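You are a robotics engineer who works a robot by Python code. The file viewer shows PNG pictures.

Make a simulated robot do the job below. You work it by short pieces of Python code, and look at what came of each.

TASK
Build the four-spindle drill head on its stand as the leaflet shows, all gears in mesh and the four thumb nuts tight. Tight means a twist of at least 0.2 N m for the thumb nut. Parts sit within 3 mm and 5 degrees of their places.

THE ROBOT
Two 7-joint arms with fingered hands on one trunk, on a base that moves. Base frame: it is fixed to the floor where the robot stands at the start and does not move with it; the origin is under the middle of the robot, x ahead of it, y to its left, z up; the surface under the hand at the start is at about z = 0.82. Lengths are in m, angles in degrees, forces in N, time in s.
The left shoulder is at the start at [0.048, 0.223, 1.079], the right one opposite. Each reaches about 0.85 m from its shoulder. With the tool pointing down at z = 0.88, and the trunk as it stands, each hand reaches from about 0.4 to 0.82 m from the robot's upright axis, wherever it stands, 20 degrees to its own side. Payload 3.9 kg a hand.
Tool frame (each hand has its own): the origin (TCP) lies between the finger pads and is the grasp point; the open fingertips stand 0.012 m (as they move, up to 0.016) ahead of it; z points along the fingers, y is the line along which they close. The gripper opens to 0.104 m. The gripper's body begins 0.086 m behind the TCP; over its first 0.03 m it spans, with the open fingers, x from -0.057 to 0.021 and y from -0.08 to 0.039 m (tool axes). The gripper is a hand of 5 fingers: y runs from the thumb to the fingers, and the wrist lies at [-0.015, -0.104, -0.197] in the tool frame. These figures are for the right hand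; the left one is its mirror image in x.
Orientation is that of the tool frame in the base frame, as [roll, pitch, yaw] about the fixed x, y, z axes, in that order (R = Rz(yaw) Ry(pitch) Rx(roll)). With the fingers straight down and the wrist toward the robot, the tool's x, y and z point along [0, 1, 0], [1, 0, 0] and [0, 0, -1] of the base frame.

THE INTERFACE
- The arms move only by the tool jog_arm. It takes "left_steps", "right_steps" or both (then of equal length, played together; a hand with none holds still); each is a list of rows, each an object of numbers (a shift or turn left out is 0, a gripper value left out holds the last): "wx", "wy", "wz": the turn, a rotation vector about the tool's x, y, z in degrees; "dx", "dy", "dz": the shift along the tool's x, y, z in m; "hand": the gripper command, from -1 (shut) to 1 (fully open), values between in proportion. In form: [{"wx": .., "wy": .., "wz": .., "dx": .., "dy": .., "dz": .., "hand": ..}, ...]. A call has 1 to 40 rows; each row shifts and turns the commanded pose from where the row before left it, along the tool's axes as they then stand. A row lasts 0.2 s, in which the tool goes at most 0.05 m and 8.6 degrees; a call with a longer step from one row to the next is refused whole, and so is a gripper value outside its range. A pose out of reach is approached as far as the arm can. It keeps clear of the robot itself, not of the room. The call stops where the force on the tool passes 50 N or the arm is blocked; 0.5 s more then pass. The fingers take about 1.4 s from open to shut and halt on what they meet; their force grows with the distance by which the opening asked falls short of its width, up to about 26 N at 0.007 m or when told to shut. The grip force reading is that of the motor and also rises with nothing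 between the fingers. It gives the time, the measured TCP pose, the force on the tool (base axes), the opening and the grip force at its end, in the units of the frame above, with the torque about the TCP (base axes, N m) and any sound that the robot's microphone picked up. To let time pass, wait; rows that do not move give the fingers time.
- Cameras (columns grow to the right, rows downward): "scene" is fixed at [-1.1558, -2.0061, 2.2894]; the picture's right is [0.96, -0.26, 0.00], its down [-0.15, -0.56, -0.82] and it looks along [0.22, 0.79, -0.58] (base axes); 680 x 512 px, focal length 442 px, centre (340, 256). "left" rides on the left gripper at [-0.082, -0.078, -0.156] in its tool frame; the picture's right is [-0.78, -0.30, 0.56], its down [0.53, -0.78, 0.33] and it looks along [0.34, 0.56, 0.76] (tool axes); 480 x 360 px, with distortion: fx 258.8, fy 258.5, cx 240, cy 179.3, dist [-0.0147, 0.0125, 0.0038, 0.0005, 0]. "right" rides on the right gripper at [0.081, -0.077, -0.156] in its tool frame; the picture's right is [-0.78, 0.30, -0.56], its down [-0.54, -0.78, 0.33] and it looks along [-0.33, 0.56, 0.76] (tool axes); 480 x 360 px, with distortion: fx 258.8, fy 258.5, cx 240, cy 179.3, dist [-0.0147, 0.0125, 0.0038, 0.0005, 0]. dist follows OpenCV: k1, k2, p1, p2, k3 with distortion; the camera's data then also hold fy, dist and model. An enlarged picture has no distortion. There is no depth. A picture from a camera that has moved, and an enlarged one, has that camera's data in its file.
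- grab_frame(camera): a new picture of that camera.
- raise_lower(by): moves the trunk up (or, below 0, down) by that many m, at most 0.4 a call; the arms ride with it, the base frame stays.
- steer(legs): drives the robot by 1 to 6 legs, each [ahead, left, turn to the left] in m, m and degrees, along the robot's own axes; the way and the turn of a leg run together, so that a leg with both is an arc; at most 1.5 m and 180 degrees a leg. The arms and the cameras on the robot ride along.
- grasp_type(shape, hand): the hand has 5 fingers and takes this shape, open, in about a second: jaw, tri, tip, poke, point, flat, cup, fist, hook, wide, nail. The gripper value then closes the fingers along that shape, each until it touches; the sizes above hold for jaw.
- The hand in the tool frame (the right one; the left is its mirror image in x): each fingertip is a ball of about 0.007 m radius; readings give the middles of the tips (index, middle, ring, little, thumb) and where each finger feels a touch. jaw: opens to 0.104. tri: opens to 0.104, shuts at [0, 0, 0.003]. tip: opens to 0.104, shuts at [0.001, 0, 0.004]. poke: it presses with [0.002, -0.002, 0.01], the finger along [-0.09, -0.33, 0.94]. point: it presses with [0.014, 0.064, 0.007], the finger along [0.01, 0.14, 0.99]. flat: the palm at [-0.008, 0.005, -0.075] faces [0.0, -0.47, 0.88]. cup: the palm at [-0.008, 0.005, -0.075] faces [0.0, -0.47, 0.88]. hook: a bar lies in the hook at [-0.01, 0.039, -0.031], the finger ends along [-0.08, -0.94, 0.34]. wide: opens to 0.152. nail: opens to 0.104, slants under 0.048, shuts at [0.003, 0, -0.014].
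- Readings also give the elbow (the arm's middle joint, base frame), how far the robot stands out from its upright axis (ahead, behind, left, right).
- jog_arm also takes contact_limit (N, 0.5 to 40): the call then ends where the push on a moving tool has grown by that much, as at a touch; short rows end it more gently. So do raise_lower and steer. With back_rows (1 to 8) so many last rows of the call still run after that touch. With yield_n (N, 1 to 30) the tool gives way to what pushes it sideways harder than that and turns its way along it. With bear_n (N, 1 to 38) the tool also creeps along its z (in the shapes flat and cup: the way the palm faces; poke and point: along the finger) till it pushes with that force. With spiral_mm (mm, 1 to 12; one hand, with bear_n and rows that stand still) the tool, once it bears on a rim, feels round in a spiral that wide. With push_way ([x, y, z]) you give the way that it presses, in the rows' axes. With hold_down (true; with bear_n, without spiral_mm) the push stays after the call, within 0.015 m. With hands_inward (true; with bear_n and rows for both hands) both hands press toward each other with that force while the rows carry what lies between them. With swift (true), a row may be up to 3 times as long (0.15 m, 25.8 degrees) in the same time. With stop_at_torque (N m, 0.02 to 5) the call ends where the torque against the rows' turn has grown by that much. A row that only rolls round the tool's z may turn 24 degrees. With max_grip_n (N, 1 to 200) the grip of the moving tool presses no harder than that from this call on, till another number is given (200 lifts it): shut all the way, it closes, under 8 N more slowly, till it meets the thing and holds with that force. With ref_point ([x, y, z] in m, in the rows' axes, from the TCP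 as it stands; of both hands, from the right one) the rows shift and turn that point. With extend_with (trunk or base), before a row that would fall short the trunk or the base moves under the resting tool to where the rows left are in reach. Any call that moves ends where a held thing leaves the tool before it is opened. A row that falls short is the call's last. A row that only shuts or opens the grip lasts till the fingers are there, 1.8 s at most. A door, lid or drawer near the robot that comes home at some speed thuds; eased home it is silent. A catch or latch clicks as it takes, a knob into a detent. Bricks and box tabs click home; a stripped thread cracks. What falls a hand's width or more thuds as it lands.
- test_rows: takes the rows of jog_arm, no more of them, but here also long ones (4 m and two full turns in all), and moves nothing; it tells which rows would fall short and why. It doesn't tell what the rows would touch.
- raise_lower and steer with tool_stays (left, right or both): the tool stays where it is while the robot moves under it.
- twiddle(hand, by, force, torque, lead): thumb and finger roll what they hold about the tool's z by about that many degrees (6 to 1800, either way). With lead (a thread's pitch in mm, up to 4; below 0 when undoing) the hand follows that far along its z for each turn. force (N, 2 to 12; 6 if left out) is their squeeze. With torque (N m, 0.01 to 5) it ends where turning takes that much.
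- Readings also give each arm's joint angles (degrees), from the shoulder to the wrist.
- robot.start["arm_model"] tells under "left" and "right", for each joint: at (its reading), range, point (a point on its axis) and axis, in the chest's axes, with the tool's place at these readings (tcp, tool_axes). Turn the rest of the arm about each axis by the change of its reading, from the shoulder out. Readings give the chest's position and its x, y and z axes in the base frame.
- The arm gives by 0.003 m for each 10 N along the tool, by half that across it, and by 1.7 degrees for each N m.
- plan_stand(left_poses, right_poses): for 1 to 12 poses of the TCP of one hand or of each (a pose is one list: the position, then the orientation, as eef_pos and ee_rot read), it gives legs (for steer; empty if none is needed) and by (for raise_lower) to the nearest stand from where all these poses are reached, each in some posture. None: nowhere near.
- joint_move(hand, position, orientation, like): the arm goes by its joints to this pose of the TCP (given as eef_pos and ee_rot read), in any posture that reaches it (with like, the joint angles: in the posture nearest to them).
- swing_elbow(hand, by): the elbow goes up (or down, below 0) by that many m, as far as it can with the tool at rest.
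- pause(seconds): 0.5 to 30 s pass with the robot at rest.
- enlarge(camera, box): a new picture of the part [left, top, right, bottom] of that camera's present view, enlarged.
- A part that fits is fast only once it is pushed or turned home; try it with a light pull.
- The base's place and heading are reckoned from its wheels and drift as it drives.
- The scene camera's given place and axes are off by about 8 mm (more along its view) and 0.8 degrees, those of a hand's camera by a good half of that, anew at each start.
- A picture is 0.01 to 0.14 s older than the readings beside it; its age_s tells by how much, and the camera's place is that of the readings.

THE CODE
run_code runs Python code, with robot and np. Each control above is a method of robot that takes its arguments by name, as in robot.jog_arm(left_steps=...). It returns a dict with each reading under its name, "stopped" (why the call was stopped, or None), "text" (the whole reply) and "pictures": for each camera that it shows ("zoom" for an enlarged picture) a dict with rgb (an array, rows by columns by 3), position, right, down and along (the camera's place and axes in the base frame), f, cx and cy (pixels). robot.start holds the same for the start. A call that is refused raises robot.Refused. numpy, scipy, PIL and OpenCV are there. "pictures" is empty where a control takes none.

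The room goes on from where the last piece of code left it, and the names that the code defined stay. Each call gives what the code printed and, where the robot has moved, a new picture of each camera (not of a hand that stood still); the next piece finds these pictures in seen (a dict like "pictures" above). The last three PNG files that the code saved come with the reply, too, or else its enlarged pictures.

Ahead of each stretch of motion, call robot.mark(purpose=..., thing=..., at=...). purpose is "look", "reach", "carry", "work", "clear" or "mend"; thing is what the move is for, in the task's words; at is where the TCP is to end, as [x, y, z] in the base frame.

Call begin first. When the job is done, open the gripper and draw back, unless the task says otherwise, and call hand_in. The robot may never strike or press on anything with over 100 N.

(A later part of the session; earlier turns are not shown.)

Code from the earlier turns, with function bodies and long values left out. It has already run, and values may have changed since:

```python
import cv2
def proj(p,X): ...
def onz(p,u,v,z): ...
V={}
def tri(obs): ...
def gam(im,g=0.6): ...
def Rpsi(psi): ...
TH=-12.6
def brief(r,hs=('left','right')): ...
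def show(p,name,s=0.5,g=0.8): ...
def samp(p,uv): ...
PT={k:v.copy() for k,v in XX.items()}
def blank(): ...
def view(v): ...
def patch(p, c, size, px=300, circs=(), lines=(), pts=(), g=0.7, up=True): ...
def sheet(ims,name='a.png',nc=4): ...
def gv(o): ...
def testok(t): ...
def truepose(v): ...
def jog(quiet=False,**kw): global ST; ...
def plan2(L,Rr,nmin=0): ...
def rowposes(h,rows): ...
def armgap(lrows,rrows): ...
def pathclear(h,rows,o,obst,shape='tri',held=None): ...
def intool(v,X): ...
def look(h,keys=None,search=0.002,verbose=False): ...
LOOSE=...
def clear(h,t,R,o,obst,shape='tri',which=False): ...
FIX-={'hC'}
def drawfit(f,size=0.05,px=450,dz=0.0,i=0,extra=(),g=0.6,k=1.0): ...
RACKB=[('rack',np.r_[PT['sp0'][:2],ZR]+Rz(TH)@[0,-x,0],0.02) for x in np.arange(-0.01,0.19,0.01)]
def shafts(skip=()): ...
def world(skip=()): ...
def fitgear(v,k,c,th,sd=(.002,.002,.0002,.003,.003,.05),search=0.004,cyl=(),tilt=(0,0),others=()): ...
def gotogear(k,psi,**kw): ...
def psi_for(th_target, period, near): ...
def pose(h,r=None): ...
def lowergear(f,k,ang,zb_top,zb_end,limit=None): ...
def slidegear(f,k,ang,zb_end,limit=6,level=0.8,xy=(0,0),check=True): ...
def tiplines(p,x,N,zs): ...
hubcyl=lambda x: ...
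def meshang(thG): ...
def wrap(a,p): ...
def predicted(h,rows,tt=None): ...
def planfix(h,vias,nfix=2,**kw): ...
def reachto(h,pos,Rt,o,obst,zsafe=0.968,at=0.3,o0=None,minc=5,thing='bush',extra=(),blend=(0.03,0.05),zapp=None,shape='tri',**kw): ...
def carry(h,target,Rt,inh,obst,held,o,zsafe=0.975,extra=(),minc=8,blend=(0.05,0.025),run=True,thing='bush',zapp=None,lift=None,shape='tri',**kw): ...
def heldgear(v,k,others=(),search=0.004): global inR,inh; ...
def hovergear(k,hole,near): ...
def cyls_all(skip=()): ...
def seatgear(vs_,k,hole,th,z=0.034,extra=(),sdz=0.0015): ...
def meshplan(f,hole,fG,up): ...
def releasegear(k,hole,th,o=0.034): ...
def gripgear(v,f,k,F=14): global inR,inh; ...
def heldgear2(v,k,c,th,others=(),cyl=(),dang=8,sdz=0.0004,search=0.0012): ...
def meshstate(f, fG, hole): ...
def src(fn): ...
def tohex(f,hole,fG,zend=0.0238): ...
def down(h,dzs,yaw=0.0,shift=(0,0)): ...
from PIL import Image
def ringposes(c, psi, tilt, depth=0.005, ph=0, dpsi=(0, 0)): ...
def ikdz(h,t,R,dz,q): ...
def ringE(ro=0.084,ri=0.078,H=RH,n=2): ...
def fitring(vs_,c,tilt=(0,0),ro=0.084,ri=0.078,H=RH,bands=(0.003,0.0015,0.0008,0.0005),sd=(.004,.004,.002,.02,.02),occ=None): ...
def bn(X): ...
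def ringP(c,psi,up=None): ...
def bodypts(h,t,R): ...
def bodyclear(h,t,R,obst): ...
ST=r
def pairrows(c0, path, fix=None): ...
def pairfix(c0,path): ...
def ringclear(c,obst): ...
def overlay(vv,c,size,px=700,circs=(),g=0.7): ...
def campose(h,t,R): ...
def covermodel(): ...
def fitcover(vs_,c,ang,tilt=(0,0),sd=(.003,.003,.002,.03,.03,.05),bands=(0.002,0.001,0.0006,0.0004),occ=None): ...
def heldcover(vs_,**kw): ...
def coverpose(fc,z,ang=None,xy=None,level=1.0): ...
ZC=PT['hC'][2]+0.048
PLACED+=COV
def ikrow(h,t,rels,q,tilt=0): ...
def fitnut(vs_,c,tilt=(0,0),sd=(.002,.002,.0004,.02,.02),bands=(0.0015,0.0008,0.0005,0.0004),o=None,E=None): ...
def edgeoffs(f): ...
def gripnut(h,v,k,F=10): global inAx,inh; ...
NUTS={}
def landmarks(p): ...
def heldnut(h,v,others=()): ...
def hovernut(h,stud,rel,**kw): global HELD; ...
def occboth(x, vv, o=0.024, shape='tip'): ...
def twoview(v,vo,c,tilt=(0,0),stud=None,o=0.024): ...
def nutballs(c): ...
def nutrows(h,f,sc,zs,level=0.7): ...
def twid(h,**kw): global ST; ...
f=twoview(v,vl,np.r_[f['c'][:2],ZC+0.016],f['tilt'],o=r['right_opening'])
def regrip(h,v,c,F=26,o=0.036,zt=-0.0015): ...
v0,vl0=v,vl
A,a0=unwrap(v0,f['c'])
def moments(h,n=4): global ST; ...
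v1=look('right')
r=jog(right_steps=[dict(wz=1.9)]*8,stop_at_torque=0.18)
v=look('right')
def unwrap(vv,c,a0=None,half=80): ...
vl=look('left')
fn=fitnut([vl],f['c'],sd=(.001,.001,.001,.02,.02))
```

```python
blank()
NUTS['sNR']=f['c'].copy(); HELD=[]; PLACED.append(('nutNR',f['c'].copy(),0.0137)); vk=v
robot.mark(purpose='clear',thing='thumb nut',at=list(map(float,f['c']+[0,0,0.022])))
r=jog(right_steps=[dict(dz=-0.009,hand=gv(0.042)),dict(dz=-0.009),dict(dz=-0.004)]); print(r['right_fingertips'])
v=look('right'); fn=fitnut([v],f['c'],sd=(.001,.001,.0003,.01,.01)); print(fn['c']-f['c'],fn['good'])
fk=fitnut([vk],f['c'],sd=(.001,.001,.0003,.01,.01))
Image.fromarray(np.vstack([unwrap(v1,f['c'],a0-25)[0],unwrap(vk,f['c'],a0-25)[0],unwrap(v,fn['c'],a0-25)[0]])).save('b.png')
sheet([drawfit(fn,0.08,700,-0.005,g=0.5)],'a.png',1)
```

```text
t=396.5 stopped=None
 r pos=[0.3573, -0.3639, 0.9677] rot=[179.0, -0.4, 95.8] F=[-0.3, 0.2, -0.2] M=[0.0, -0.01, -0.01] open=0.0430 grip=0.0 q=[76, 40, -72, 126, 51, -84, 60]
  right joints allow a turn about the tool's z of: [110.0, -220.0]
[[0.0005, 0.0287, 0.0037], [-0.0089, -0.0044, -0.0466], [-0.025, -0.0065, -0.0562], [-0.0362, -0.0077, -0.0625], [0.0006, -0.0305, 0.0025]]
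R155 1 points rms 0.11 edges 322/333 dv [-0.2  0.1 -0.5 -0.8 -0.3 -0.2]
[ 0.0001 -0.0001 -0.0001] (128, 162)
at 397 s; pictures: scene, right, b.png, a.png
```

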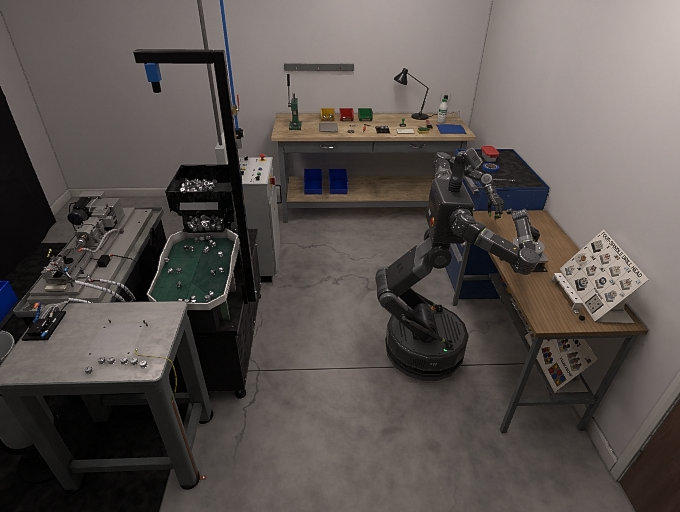

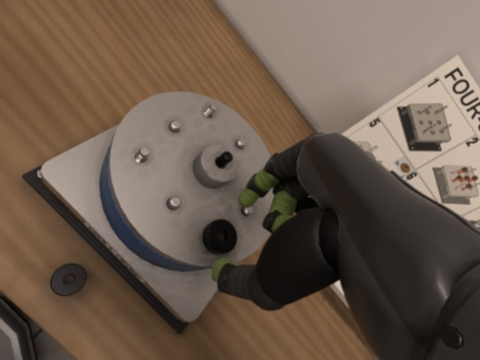

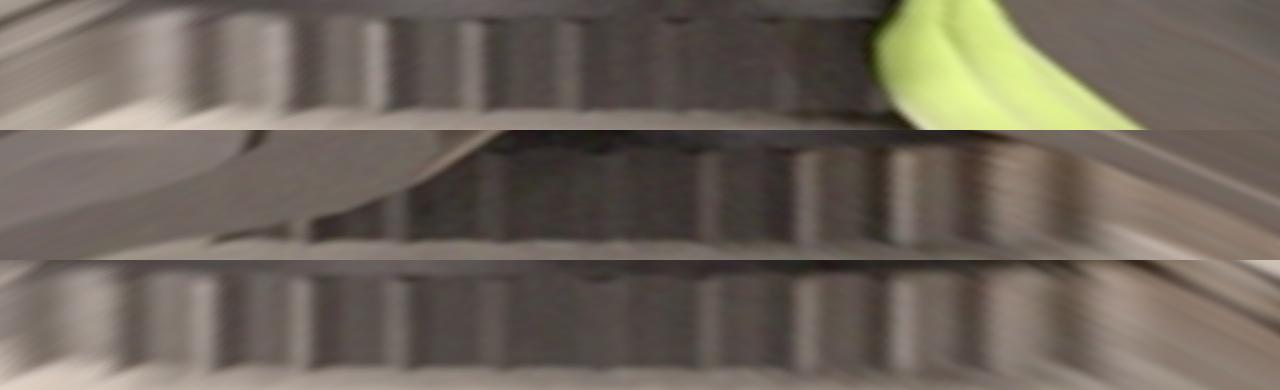

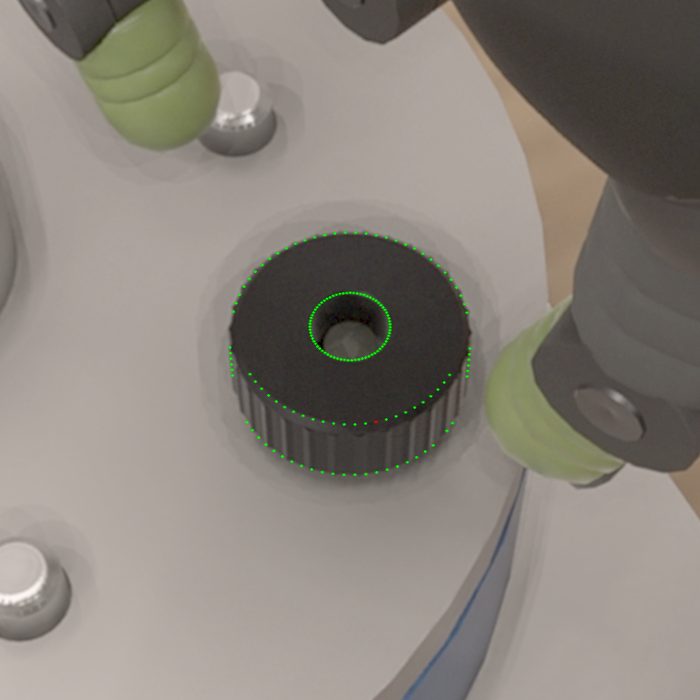

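```python
blank()
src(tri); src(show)
def small(vv,w=960):
    im=gam(V[vv]['rgb'],0.7); k=w/im.shape[1]; return cv2.resize(im,None,fx=k,fy=k,interpolation=cv2.INTER_AREA),k
A,k1=small('R101'); B,k2=small('L135'); C_,k3=small('R90'); D_,k4=small('L126'); print(k1,k2,k3,k4)
h_=min(x.shape[0] for x in(A,B,C_,D_))
Image.fromarray(np.vstack([np.hstack([A[:h_],B[:h_]]),np.hstack([C_[:h_],D_[:h_]])])).save('b.png'); print(h_)
```

```text
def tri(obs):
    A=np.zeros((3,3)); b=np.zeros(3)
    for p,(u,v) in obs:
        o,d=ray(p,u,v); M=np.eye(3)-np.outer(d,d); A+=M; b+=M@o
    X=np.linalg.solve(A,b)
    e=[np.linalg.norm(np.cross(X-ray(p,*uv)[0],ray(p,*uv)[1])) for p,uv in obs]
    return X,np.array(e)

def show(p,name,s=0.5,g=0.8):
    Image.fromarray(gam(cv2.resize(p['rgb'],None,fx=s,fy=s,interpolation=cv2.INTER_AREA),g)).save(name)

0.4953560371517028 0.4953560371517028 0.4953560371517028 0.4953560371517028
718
at 397 s; pictures: a.png, b.png
```

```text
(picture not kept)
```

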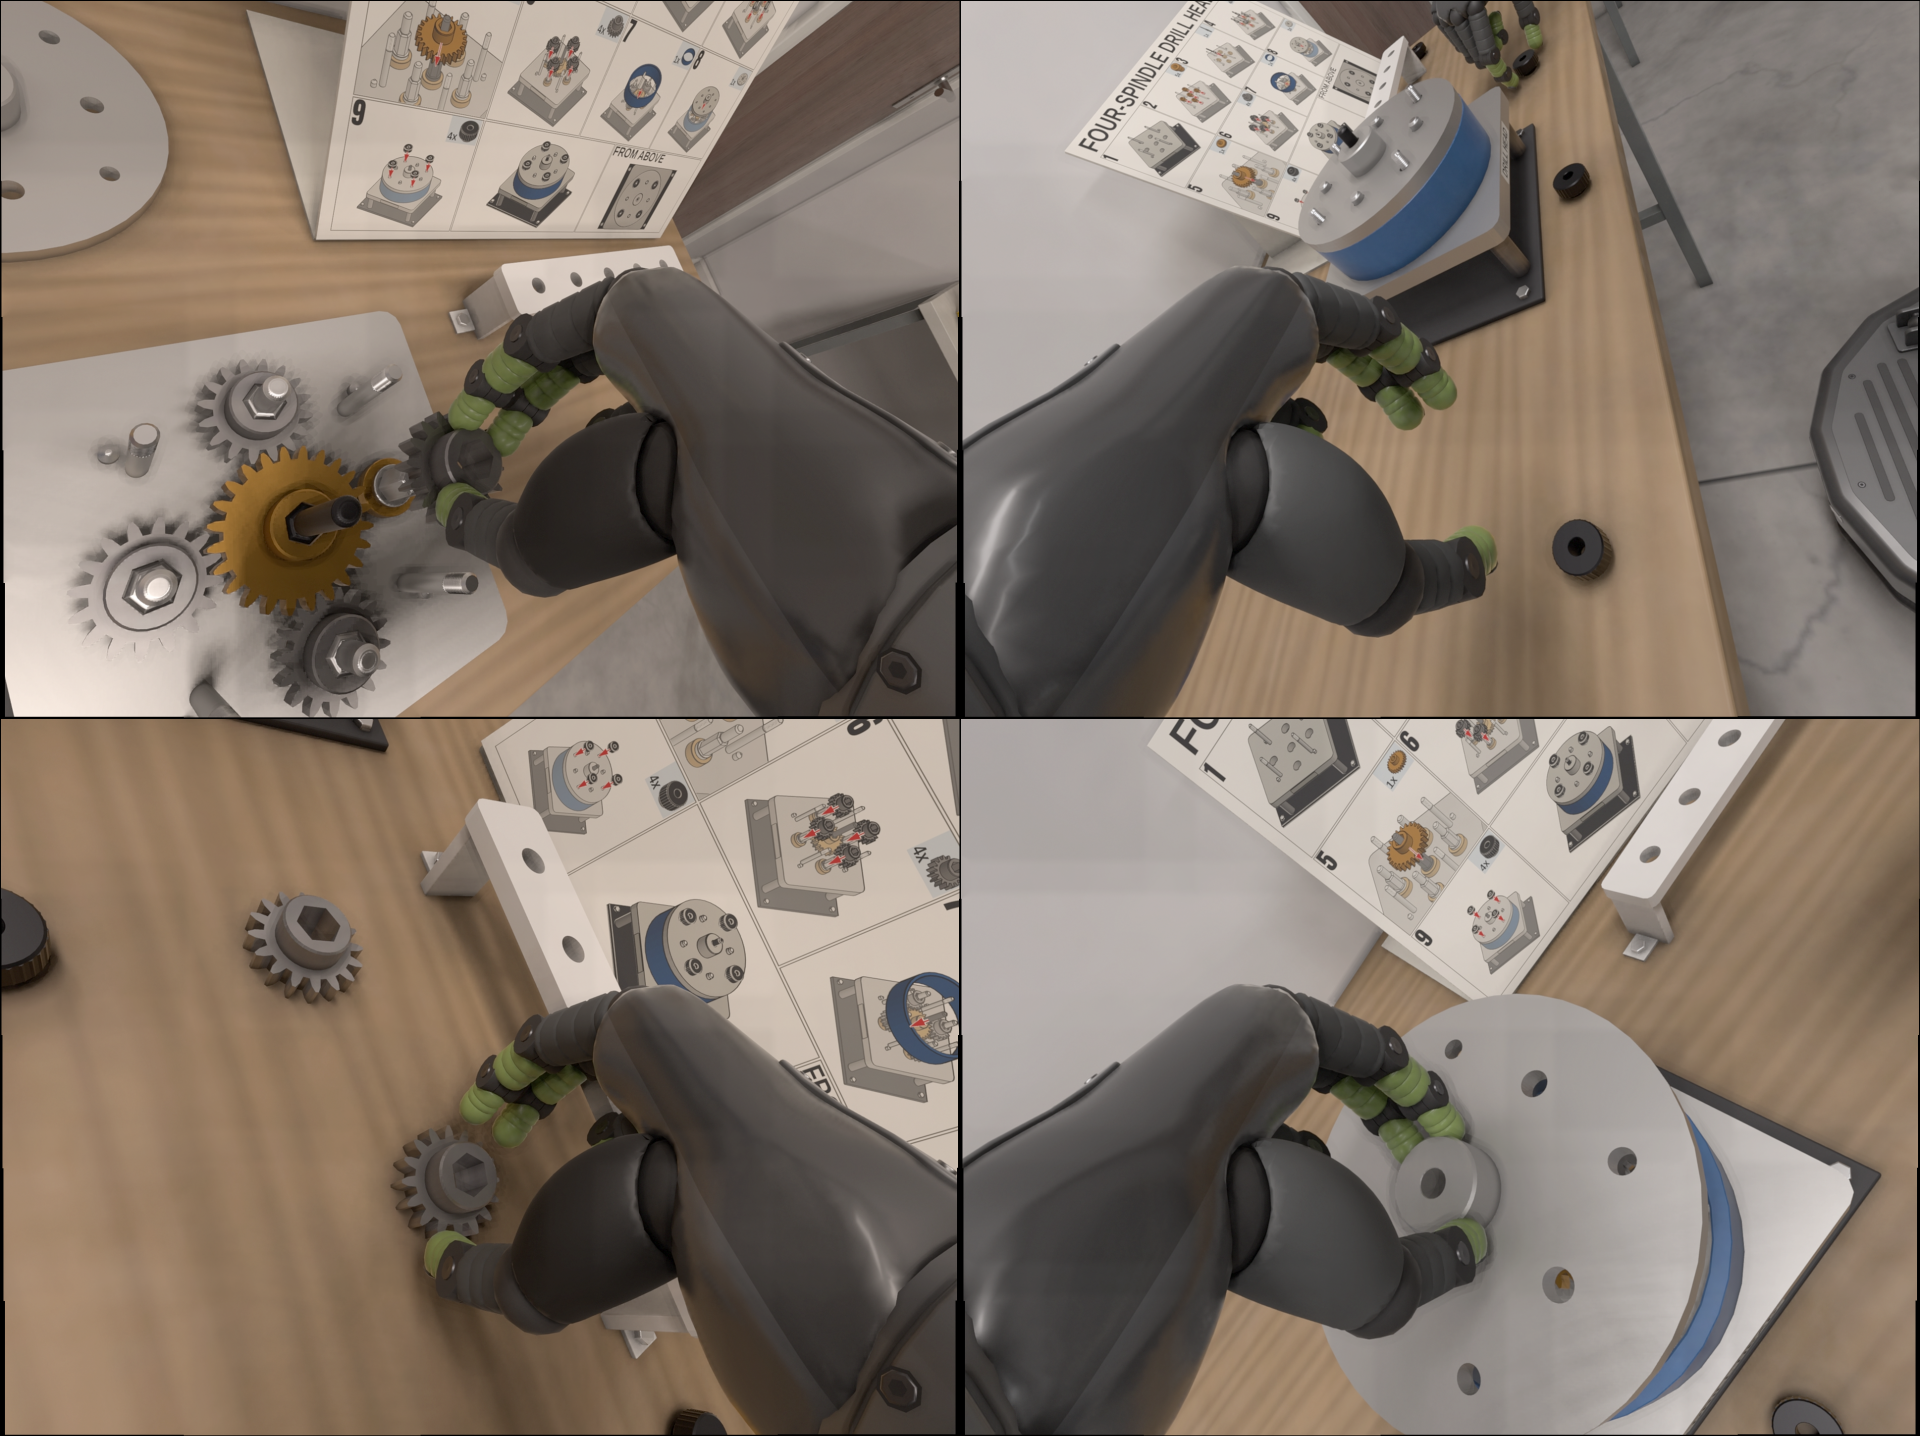

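```python
blank()
k=k1
bl,e=tri([(view('R101'),np.array([317,237])/k),(view('R90'),np.array([482,743-718])/k)]); print('bottom left',bn(bl),e)
br=onz(view('R101'),*np.array([661,236])/k,bl[2]); print('bottom right',bn(br))
tl2,e=tri([(view('L135'),np.array([1067-960,151])/k),(view('L126'),np.array([1147-960,745-718])/k)]); print('top left',bn(tl2),e)
print('nut2',bn(PT['nut2']))
u=(br-bl); w=tl2-bl
BOARD=[('board',bl+u*a+w*b,0.008) for a in np.linspace(0,1,26) for b in np.linspace(0,1,20)]
for rel in(-15,0,10,20,30):
    R=Rpsi(TH+rel); print(rel,clear('right',PT['nut2'],R,0.042,BOARD+RACKB,'tip',which=True),bodyclear('right',PT['nut2'],R,BOARD+RACKB))
# nut model from the two-view solution
for vv,c in(('R143',np.array([0.3556,-0.364,0.9499])),('R155',NUTS['sNR']),('R147',NUTS['sNR'])):
    q=fitnut([vv],c,sd=(.0003,.0003,.00001,.002,.002)); print(vv,q['c']-c,edgeoffs(q))
    q=fitnut([vv],c,sd=(.003,.003,.003,.002,.002)); print('   free',q['c']-c)
```

```text
bottom left [ 0.6413 -0.3247  0.8248] [0.0006 0.0006]
bottom right [ 0.6197 -0.7479  0.8248]
top left [ 0.7882 -0.3333  1.0842] [0.0018 0.0018]
nut2 [ 0.5641 -0.721   0.8346]
-15 (np.float64(0.0153), 'board', array([ 0.002,  0.03 , -0.002])) 0.06414162458548278
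0 (np.float64(0.0157), 'board', array([ 0.002,  0.03 , -0.002])) 0.06940508688839778
10 (np.float64(0.016), 'board', array([ 0.002,  0.03 , -0.002])) 0.07246455128764923
20 (np.float64(0.0179), 'board', array([ 0.002,  0.03 , -0.002])) 0.0750797685549689
30 (np.float64(0.021), 'board', array([ 0.002,  0.03 , -0.002])) 0.07676679197976605
R143 [-0.0001  0.     -0.    ] [(0.01, 0.1, 30, 32), (-0.05, 0.14, 12, 12), (0.1, 0.11, 19, 24), (0.06, 0.17, 70, 71), (0.26, 0.14, 24, 24)]
   free [ 0.0007 -0.0001 -0.0011]
R155 [ 0. -0. -0.] [(0.04, 0.08, 32, 32), (-0.13, 0.11, 12, 12), (0.04, 0.13, 22, 24), (0.04, 0.18, 71, 71), (0.16, 0.1, 24, 24)]
   free [ 0.0004 -0.0003 -0.0008]
R147 [-0. -0. -0.] [(0.04, 0.11, 32, 32), (-0.08, 0.04, 12, 12), (0.05, 0.09, 23, 24), (0.02, 0.14, 71, 71), (0.21, 0.06, 24, 24)]
   free [ 0.0004 -0.0001 -0.0006]
at 397 s; pictures: a.png
```

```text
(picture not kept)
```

```python
blank()
NE=[(0.01335,-0.0007,(-80,80)),('side',0.0136,-0.008,-0.002),(0.01352,-0.0098,(120,240)),(0.00445,0,(0,355)),(0.0125,0,(120,240))]
NH=0.0158; RACKB+=BOARD[::3]
def reach2(Ld,Rd,oL,oR,minc=3,skip=()):
    lr,rr=plan2(Ld,Rd); tt=robot.test_rows(left_steps=lr,right_steps=rr); near=robot.test_rows(left_steps=[dict(dz=-0.0005)],right_steps=[dict(dz=-0.0005)])
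    for h,D,rw in(('left',Ld,lr),('right',Rd,rr)):
        err=predicted(h,rw,tt).mean(0)-predicted(h,[dict(dz=-0.0005)],near).mean(0); print(h,'drift',np.round(err*1000,1))
        if np.linalg.norm(err)<0.008: D['vias']=list(D['vias'][:-2])+[(np.array(p_)-err,R_) for p_,R_ in D['vias'][-2:]]
    lr,rr=plan2(Ld,Rd); tt=robot.test_rows(left_steps=lr,right_steps=rr); WC=world(skip)
    hl=lambda o:(0.0137,0.016) if o<0.028 else None
    pl=pathclear('left',lr,oL,WC,'tip',held=hl(oL)); pr=pathclear('right',rr,oR,WC,'tip',held=hl(oR)); ag=armgap(lr,rr)
    print(len(lr),testok(tt) or tt['text'],'\n',pl,'\n',pr,'\n',ag)
    bc=min(bodyclear(h,*x,WC) for h,rw in(('left',lr),('right',rr)) for x in rowposes(h,rw)); print('body',bc)
    assert testok(tt) and pl.min()>=minc and pr.min()>=minc and ag.min()>15 and bc>0.01
    return lr,rr
robot.mark(purpose='reach',thing='thumb nut',at=list(map(float,PT['nut3'])))
r=robot.grasp_type(shape='tip',hand='left'); ST=r; print(r['left_opening'])
look('left'); look('right')
tr,Rr_=pose('right')
gL=PT['nut3']+[0,0,0.002]; gR=PT['nut2']+[0,0,0.002]
Ld=dict(vias=[([gL[0],gL[1],0.88],Rpsi(TH-72)),(gL,None)],blend=0.03,opening=0.042,at=0.0)
Rd=dict(vias=[([tr[0],tr[1]-0.005,0.978],None),([gR[0]-0.002,gR[1],0.935],Rpsi(TH+18)),(gR,None)],blend=[0.008,0.06])
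lr,rr=reach2(Ld,Rd,0.042,0.042)
r=jog(left_steps=lr,right_steps=rr)
v=look('right'); vl=look('left')
ims=[]
for vv,k in((vl,'nut3'),(v,'nut2')):
    q=fitnut([vv],PT[k],sd=(.003,.003,.001,.003,.003),bands=(0.003,0.0015,0.0008,0.0005)); print(k,q['c'],q['good'],intool(vv,q['c'])); ims.append(drawfit(q,0.07,600,-0.005,g=0.5))
sheet(ims,'a.png',2)
```

```text
0.0925
L156 2 points rms 0.23 edges 411/437 dv [ 0.9  0.8 -0.1  1.5 -0.7 -3.8]
R157 1 points rms 0.11 edges 321/332 dv [-0.3  0.  -0.4 -0.7 -0.4 -0.3]
left drift [ 0.  -0.2  0.3]
right drift [-0.7 -0.  -1.3]
17 True 
 [92 88 83 76 69 62 55 49 42 35 28 22 16 10  8  7  7] 
 [15 20 29 33 53 85 79 72 66 62 58 55 52 50 22  8  7] 
 [263 280 307 336 336 336 336 336 336 336 336 336 336 336 336 336 336]
body 0.07353456319506607
t=426.3 stopped=None
 l pos=[0.3677, -0.0254, 0.837] rot=[179.8, 0.2, 5.5] F=[0.6, 0.2, 0.5] M=[0.01, -0.04, 0.01] open=0.0422 grip=0.0 q=[97, 76, -122, 119, 104, -34, -42]
 r pos=[0.3925, -0.8255, 0.8382] rot=[179.9, -0.1, 95.4] F=[-0.1, 0.3, -0.1] M=[-0.01, 0.01, -0.01] open=0.0428 grip=0.1 q=[64, 56, -60, 48, 99, -53, -41]
  left joints allow a turn about the tool's z of: [180.0, -10.0]
  right joints allow a turn about the tool's z of: [130.0, -20.0]
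R158 0 points rms 0.00 edges - dv [0. 0. 0. 0. 0. 0.]
L159 0 points rms 0.00 edges 142/174 dv [ 0.2  0.   1.5 -0.8 -0.   0.5]
nut3 [ 0.3668 -0.0259  0.834 ] (130, 163) [ 0.0003 -0.0003  0.0015]
nut2 [ 0.3925 -0.8286  0.8344] (143, 163) [-0.0024  0.001   0.0033]
at 426 s; pictures: scene, right, left, a.png
```

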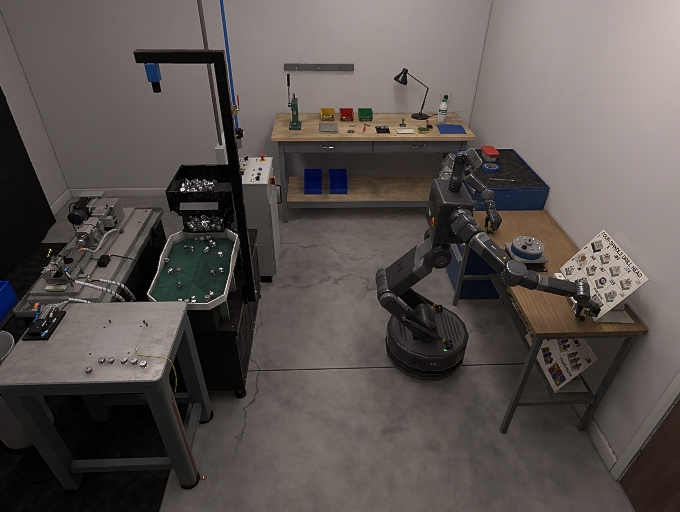

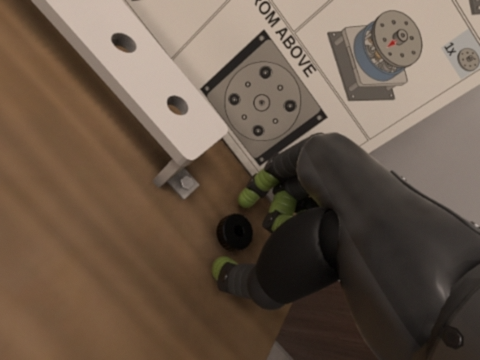

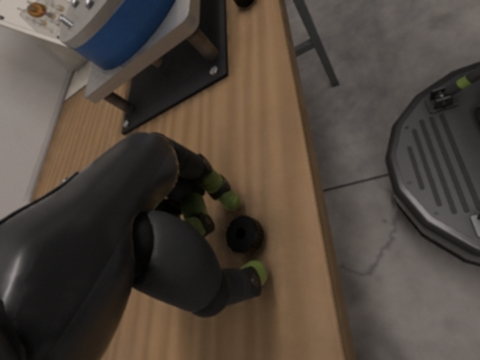

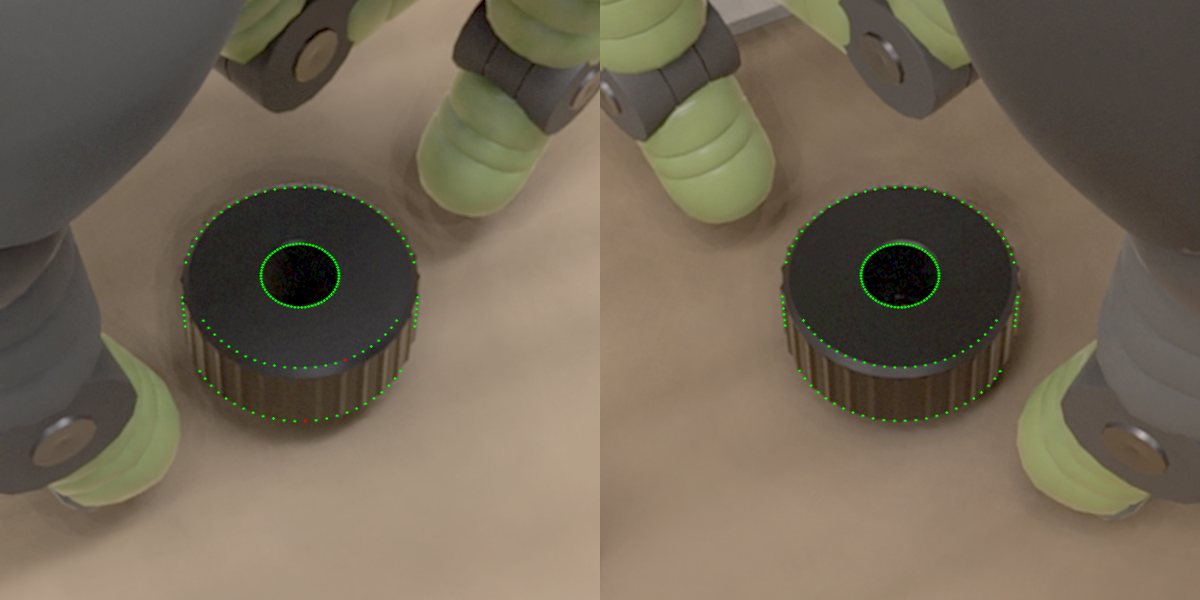

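```python
blank()
NOF={'right':np.array([0.0003,-0.0002,-0.0008]),'left':np.array([-0.0003,-0.0002,-0.0008])}; INH={}; INA={}
def gripnuts(spec,F=10):
    rows={}; fs={}
    for h,(vv,k) in spec.items():
        q=fitnut([vv],PT[k],sd=(.003,.003,.001,.003,.003),bands=(0.003,0.0015,0.0008,0.0005)); e=intool(vv,q['c'])-NOF[h]; print(h,k,q['good'],'move',e); fs[h]=q
        assert q['good'][0]>0.6*q['good'][1] and np.abs(e).max()<0.007
        rows[h+'_steps']=[dict(dx=float(e[0]*0.8),dy=float(e[1]*0.8),dz=float(e[2]*0.5),hand=gv(0.034)),dict(dx=float(e[0]*0.2),dy=float(e[1]*0.2),dz=float(e[2]*0.5)),dict(hand=-1)]
    r=jog(**rows,max_grip_n=F); ims=[]
    for h,(vv,k) in spec.items():
        FIX.discard(k); LOOSE.pop(k,None); vv=look(h); q=fitnut([vv],fs[h]['c'],sd=(.002,.002,.0008,.02,.02),o=0.024); INH[h]=intool(vv,q['c']); INA[h]=truepose(vv)[1].T@[0,0,1.]
        print(h,'held',q['c'],np.round(np.degrees(q['tilt']),1),q['good'],'in hand',INH[h],np.array(r[h+'_fingertips'])[[0,4]].ravel()); ims.append(drawfit(q,0.07,600,-0.005,g=0.5))
    sheet(ims,'a.png',2)
gripnuts({'left':(vl,'nut3'),'right':(v,'nut2')})
```

```text
left nut3 (130, 163) move [ 0.0006 -0.0001  0.0023]
right nut2 (143, 163) move [-0.0027  0.0012  0.0041]
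t=428.4 stopped=None
 l pos=[0.3676, -0.0264, 0.8333] rot=[179.8, 0.2, 5.5] F=[-1.2, -0.1, -0.2] M=[0.05, -0.03, 0.02] open=0.0232 grip=10.5 q=[97, 76, -122, 118, 104, -34, -43]
 r pos=[0.3943, -0.8298, 0.834] rot=[179.9, -0.1, 95.4] F=[-0.2, -0.2, -0.2] M=[0.02, -0.02, 0.0] open=0.0207 grip=9.8 q=[64, 55, -60, 46, 99, -53, -43]
  left_touch: [[-0.0003, 0.0129, 0.0041], None, None, None, [-0.0008, -0.013, 0.0023]]
  right_touch: [[0.0008, 0.0119, 0.0033], None, None, None, [-0.0006, -0.0155, 0.0032]]
  left joints allow a turn about the tool's z of: [180.0, -10.0]
  right joints allow a turn about the tool's z of: [130.0, -20.0]
L160 0 points rms 0.00 edges 150/178 dv [-0.5  0.2 -0.4  0.8  0.6 -0.5]
left held [ 0.3673 -0.0268  0.8344] [-0.3  0.7] (125, 149) in hand [ 0.0002  0.0006 -0.0012] [-0.0015  0.0184  0.0037 -0.0004 -0.019   0.0026]
R161 0 points rms 0.00 edges - dv [0. 0. 0. 0. 0. 0.]
right held [ 0.3934 -0.8282  0.8353] [ 0.1 -0.9] (132, 148) in hand [ 0.0004 -0.0007 -0.0014] [ 0.0007  0.0159  0.0041  0.0001 -0.0197  0.0032]
at 428 s; pictures: scene, right, left, a.png
```

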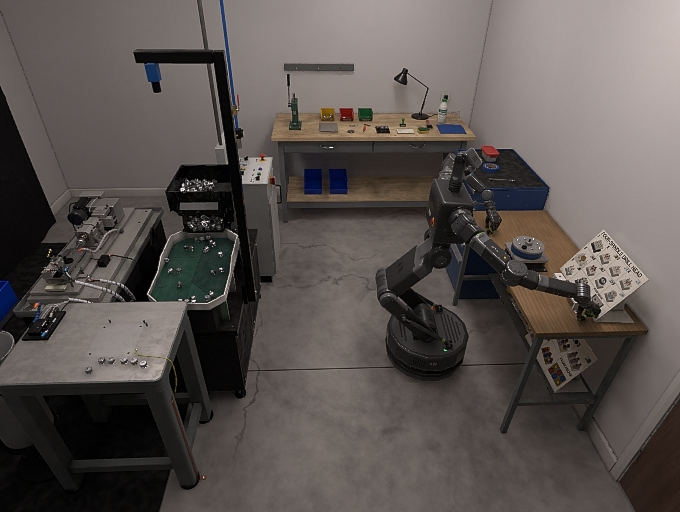

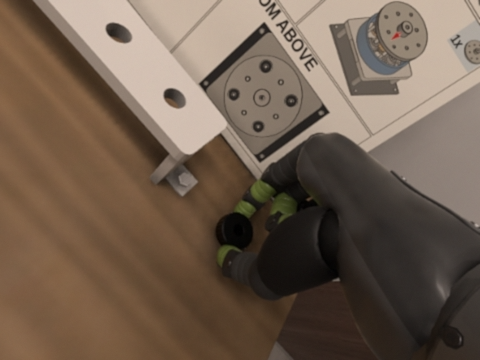

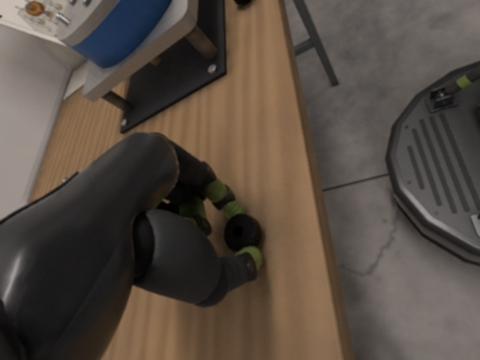

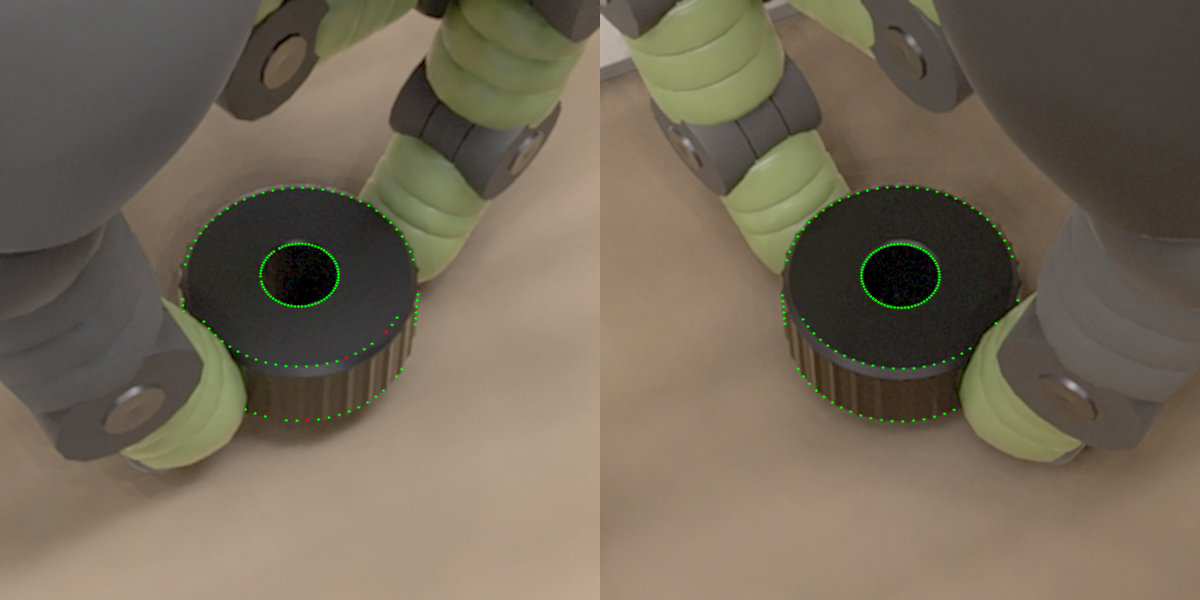

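```python
blank()
wait=np.array([0.335,-0.545,0.975]); Rw=Rpsi(TH+62)
print(np.round(proj(campose('right',wait,Rw),np.array([PT['sFL'],PT['sFL']+[0,0,0.025],PT['sNL'],PT['sFR']]))))
tr,Rr_=pose('right'); tl_,Rl_=pose('left')
Rs=Rpsi(TH-42); tgL=PT['sFL']+[0,0,NH+0.005]-Rs@INH['left']
Ld=dict(vias=[([tl_[0],tl_[1],0.982],None),([tgL[0],tgL[1],0.982],Rs),(tgL,None)],blend=[0.1,0.015])
Rd=dict(vias=[([tr[0],tr[1],0.95],None),(wait,Rw)],blend=0.05)
lr,rr=reach2(Ld,Rd,0.024,0.024)
robot.mark(purpose='carry',thing='thumb nut',at=list(map(float,tgL)))
r=jog(left_steps=lr,right_steps=rr)
HELD=[PT['sFL']+[0,0,NH+0.005]]
v=look('right'); vl=look('left')
inh,inAx=INH['left'],INA['left']; f=heldnut('left',vl); print('single',f['c']-NH*f['ax']-PT['sFL'])
f,s=twoview(vl,v,f['c'],stud='sFL')
sheet([drawfit(f,0.06,600,-0.012,0,g=0.5,extra=[(s['c'],0.003),(s['c']-[0,0,0.012],0.004)]),drawfit(f,0.06,600,-0.012,1,g=0.5,extra=[(s['c'],0.003),(s['c']-[0,0,0.012],0.004)])],'a.png',2)
```

```text
[[249.  29.]
 [261.  13.]
 [186.  -5.]
 [257.  84.]]
left drift [ 0.6 -0.1 -1.4]
right drift [0.8 0.2 0.4]
13 True 
 [150 150 152 160 161 131  98  68  42  36  24  12   5] 
 [ 24  28  38  53  59  62  65  71  80  91 103 113 119] 
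 [336 336 336 336 336 336 336 336 336 294 237 211 205]
body 0.07934878472152951
t=431.5 stopped=None
 l pos=[0.4608, -0.2971, 0.9655] rot=[-179.7, -0.4, 35.3] F=[0.5, -1.0, -0.4] M=[-0.02, 0.01, 0.04] open=0.0233 grip=9.8 q=[108, 28, -111, 100, 77, -44, 42]
 r pos=[0.3348, -0.5441, 0.9736] rot=[179.9, 0.0, 139.5] F=[-0.1, 0.4, 1.1] M=[-0.02, 0.02, 0.03] open=0.0207 grip=10.3 q=[71, 65, -61, 104, 102, -68, -31]
  left_touch: [[0.0002, 0.0122, 0.0041], None, None, None, [-0.001, -0.0127, 0.0024]]
  right_touch: [[0.0015, 0.0121, 0.0038], None, None, None, [-0.0014, -0.0155, 0.0033]]
  left joints allow a turn about the tool's z of: [130.0, -170.0]
  right joints allow a turn about the tool's z of: [180.0, -150.0]
R162 1 points rms 0.14 edges 311/317 dv [ 0.2  1.2 -0.1  0.1 -0.5  0.5]
L163 0 points rms 0.00 edges 199/291 dv [-0. -0. -0.  0.  0.  0.]
nut [ 0.4616 -0.2975  0.9658] tilt [0.4 0.7] (120, 154) in hand [ 0.0003  0.0004 -0.0016] was [ 0.0002  0.0006 -0.0012]
single [0.0005 0.0001 0.0065]
nut [ 0.4607 -0.2974  0.967 ] [0.8 1.1] [(244, 340), (248, 345), (199, 318), (181, 327)] in hand [-0.0003 -0.0001 -0.0029]
stud [ 0.      0.0001 -0.0002] (84, 86)  nut bottom - stud [-0.0005  0.0001  0.008 ]
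at 432 s; pictures: scene, right, left, a.png
```

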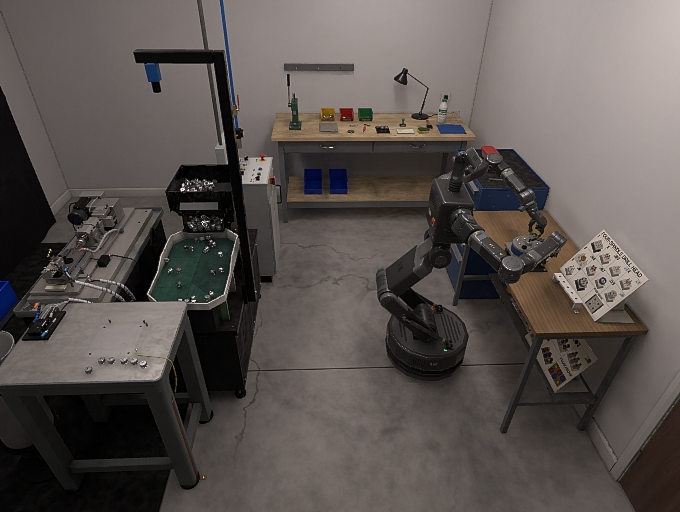

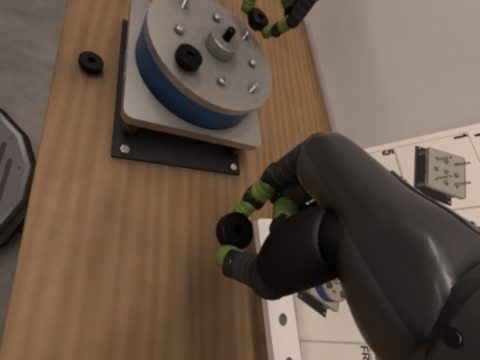

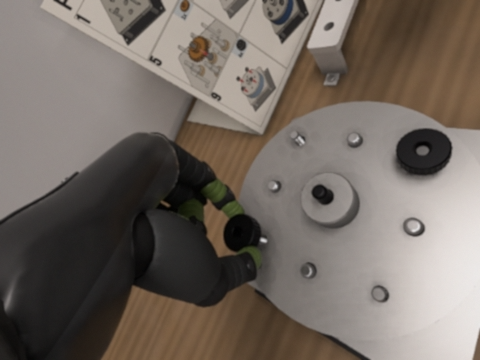

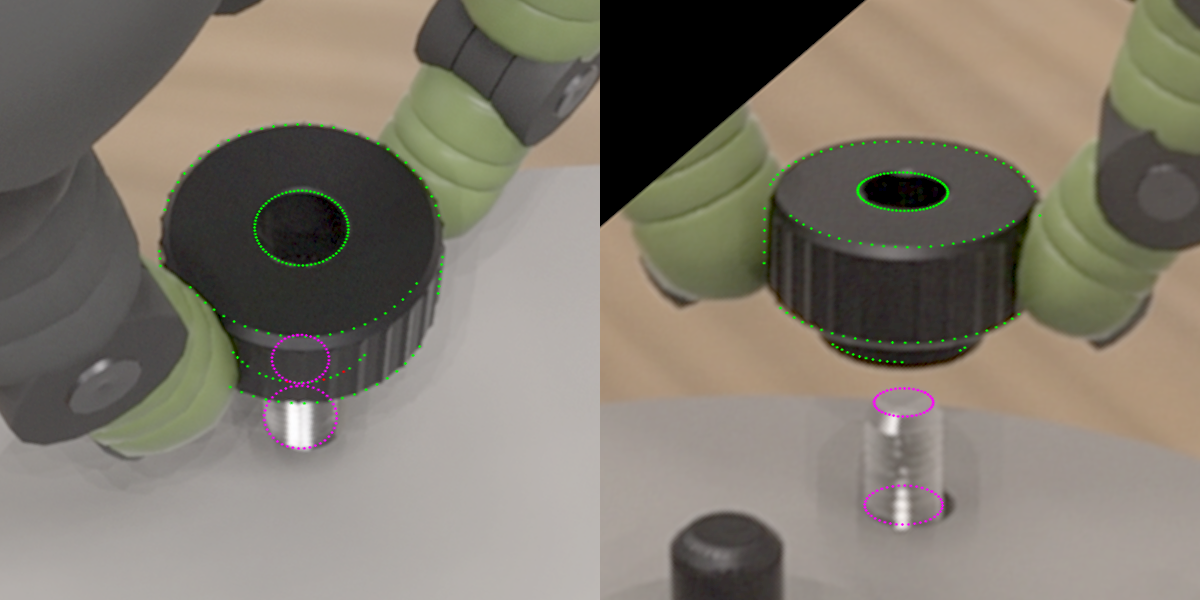

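```python
blank()
inh=intool(vl,f['c'])
r=jog(left_steps=nutrows('left',f,s['c'],(0.005,0.002,0.0,-0.002,-0.004,-0.0055,-0.007,-0.008)),contact_limit=3)
vl=look('left'); v=look('right'); t,R=truepose(vl); HELD=[t+R@inh]
f=twoview(vl,v,t+R@inh); print('bottom - stud',f['c']-NH*f['ax']-s['c'])
sheet([drawfit(f,0.06,600,-0.012,0,g=0.5),drawfit(f,0.06,600,-0.012,1,g=0.5)],'a.png',2)
```

```text
t=433.6 stopped=None
 l pos=[0.4608, -0.2979, 0.949] rot=[179.2, -0.6, 35.2] F=[-1.2, 0.1, 2.4] M=[0.01, -0.03, -0.02] open=0.0233 grip=9.6 q=[107, 28, -112, 101, 72, -43, 45]
  left_touch: [[-0.0002, 0.0136, 0.0042], None, None, None, [-0.001, -0.0128, 0.0035]]
  right_touch: [[0.0006, 0.0121, 0.0046], None, None, None, [0.0, -0.0135, 0.0031]]
  left joints allow a turn about the tool's z of: [140.0, -170.0]
L164 0 points rms 0.00 edges 262/294 dv [ 1.   0.7  0.3  0.6  0.1 -0.1]
R165 1 points rms 0.14 edges 292/315 dv [ 0.3  1.2 -0.1  0.1 -0.5  0.4]
nut [ 0.4607 -0.2974  0.9523] [-0.   0.3] [(196, 333), (261, 341), (261, 340), (206, 319)] in hand [-0.0004 -0.0001 -0.0031]
bottom - stud [-0.0003 -0.0001 -0.0067]
at 434 s; pictures: scene, left, a.png
```

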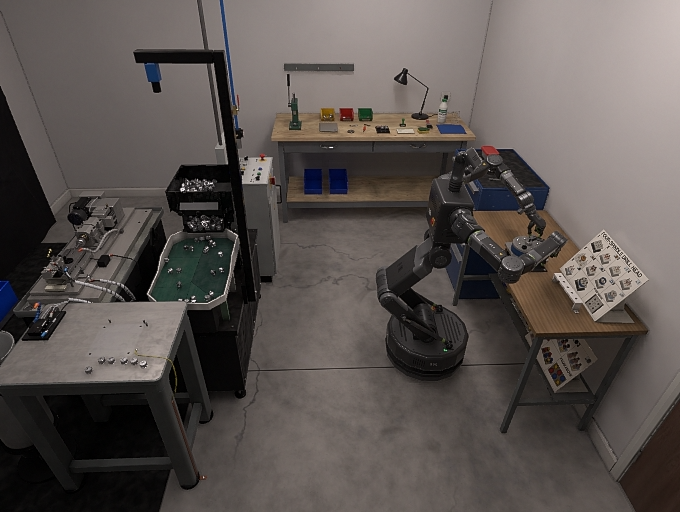

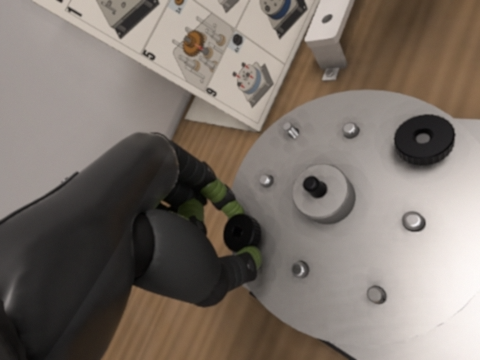

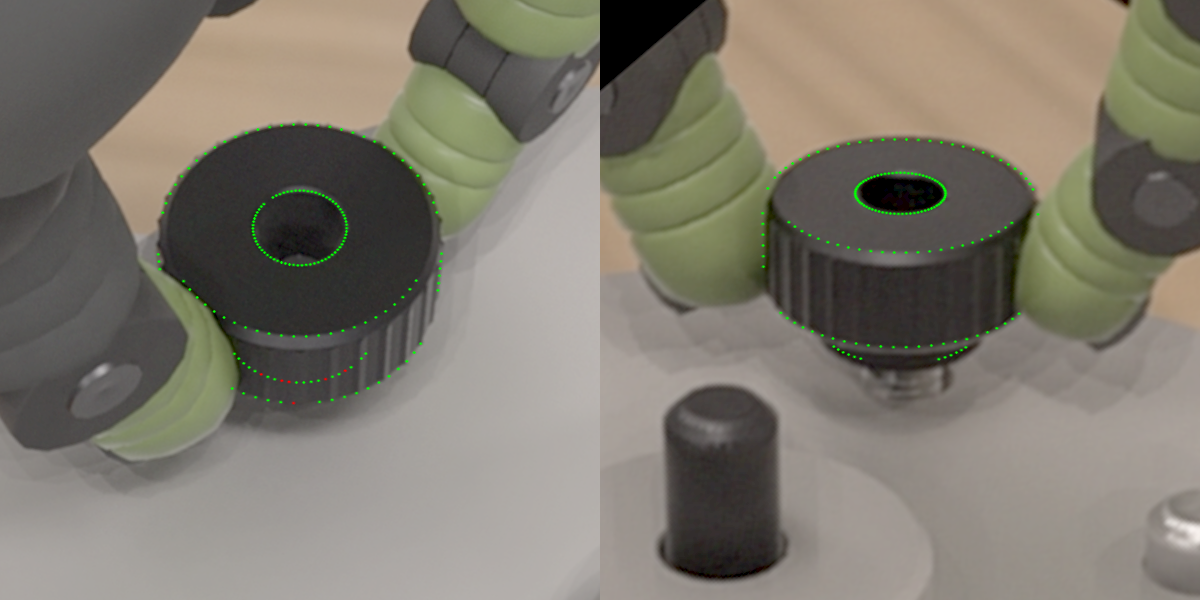

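```python
blank()
robot.mark(purpose='work',thing='thumb nut',at=list(map(float,np.r_[PT['sFL'][:2],ZC+0.0143])))
r=twid('left',by=1700,force=7,torque=0.1,lead=0.8)
vl=look('left'); v=look('right')
f=twoview(vl,v,np.r_[f['c'][:2],0.9523-r['fingers rolled']/360*0.00133],o=r['left_opening']); print('top - cover',f['c'][2]-ZC, f['c'][:2]-s['c'][:2]); HELD=[f['c']]
sheet([drawfit(f,0.06,600,-0.012,0,g=0.5),drawfit(f,0.06,600,-0.012,1,g=0.5)],'a.png',2)
```

```text
t=489.0 stopped=the grip shut on nothing
 l pos=[0.4595, -0.2963, 0.944] rot=[179.5, -0.6, 35.4] F=[0.1, -0.1, 0.4] M=[0.0, 0.02, 0.0] open=0.0324 grip=0.0 q=[106, 28, -112, 101, 72, -43, 46]
  heard: thud, thud
  fingers rolled: 1106.0
  strokes: 27
L166 0 points rms 0.00 edges 214/262 dv [-0.   1.   0.6  0.  -0.   0.5]
R167 1 points rms 0.12 edges 294/301 dv [ 0.4  0.5  0.7 -0.5 -2.2  0.9]
nut [ 0.4606 -0.2974  0.9472] [0.3 0.3] [(182, 326), (179, 325), (282, 352), (281, 351)] in hand [-0.0002  0.0006 -0.0032]
top - cover 0.01572125820569914 [-0.0003 -0.0001]
at 489 s; pictures: scene, right, left, a.png
```

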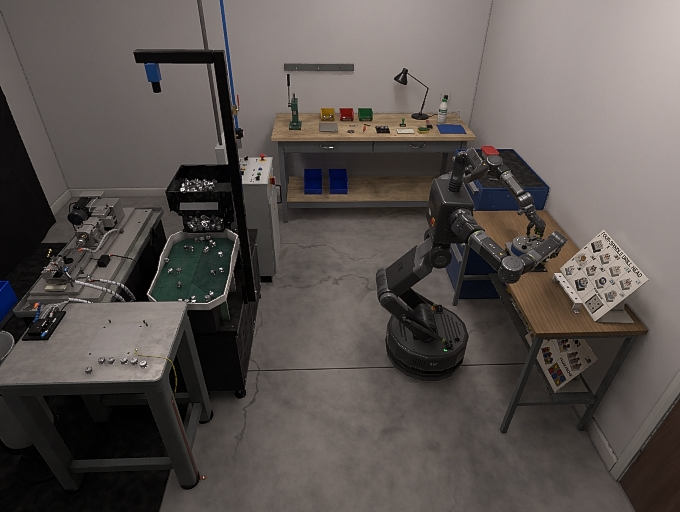

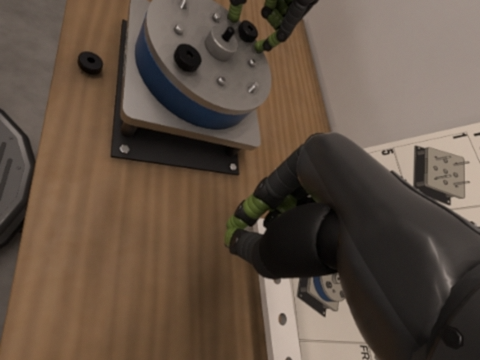

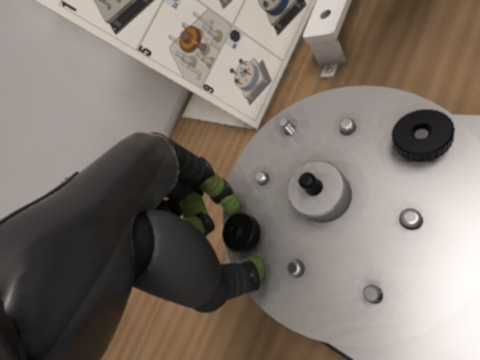

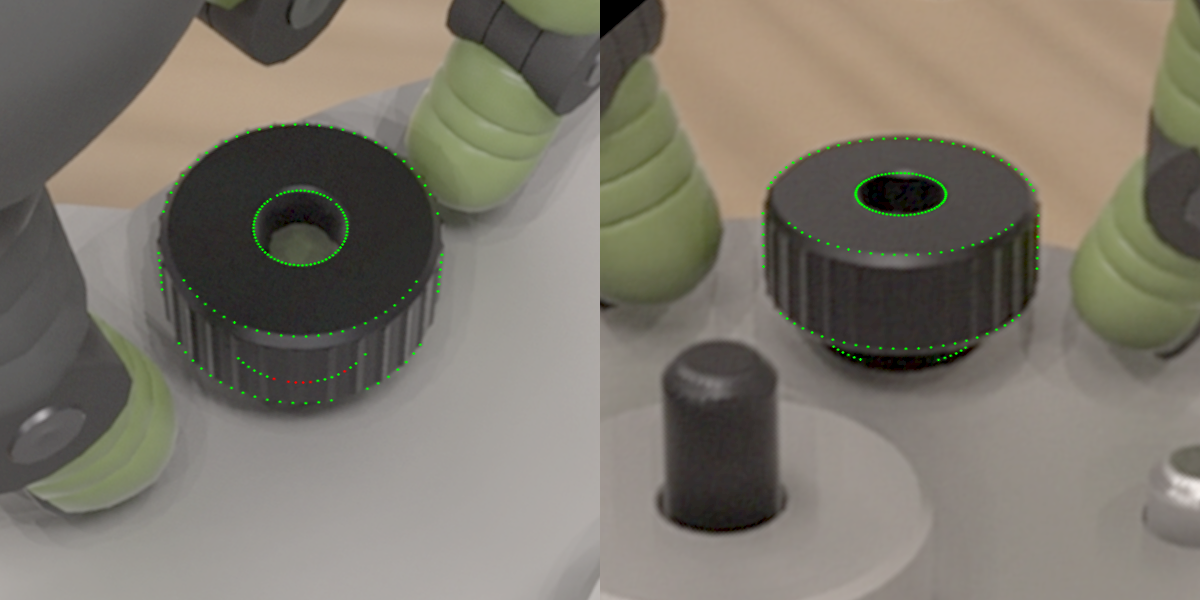

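```python
blank()
print(r['text'][r['text'].find('right_eef_pos'):][:900])
z=robot.enlarge(camera='scene',box=[350,220,660,450]); QZ=z['pictures']['zoom']
Image.fromarray(cv2.resize(gam(QZ['rgb'],0.7),None,fx=2,fy=2,interpolation=cv2.INTER_CUBIC)).save('b.png')
A,k=small(v); B,k=small(vl); Image.fromarray(np.hstack([A,B])).save('c.png')
blank()
```

```text
right_eef_pos: [0.3353, -0.5446, 0.9737]
right_ee_rot: [-180.0, -0.1, 139.5]
right_force: [0.5, 0.5, -0.7]
right_moment: [-0.03, 0.02, -0.03]
right_opening: 0.0026
right_gripper_force: 0.0
right_shape: tip
right_fingertips: [[0.0009, 0.0101, 0.0051], [-0.0094, -0.0031, -0.0481], [-0.0248, -0.007, -0.0552], [-0.0353, -0.0097, -0.0616], [0.0005, -0.0107, 0.0025]]
right_joint angles: [71.1, 64.9, -61.4, 103.6, 101.6, -68.4, -30.8]
right_elbow: [-0.0091, -0.718, 1.1179]
trunk travel left (down, up): [-0.283, 0.109]
robot x, y, heading: [-0.0385, -0.1773, -15.4]
stands out: [0.566, 0.377, 0.431, 0.588]
chest position: [-0.0512, -0.1768, 1.1684]
chest axes: [[0.9633, -0.2646, -0.0455], [0.2649, 0.9643, 0.0012], [0.0435, -0.0132, 0.999]]
heard: thud, thud
fingers rolled: 1106.0
strokes: 27
stopped: the grip shut on nothing
at 489 s; pictures: b.png, c.png, a.png
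```

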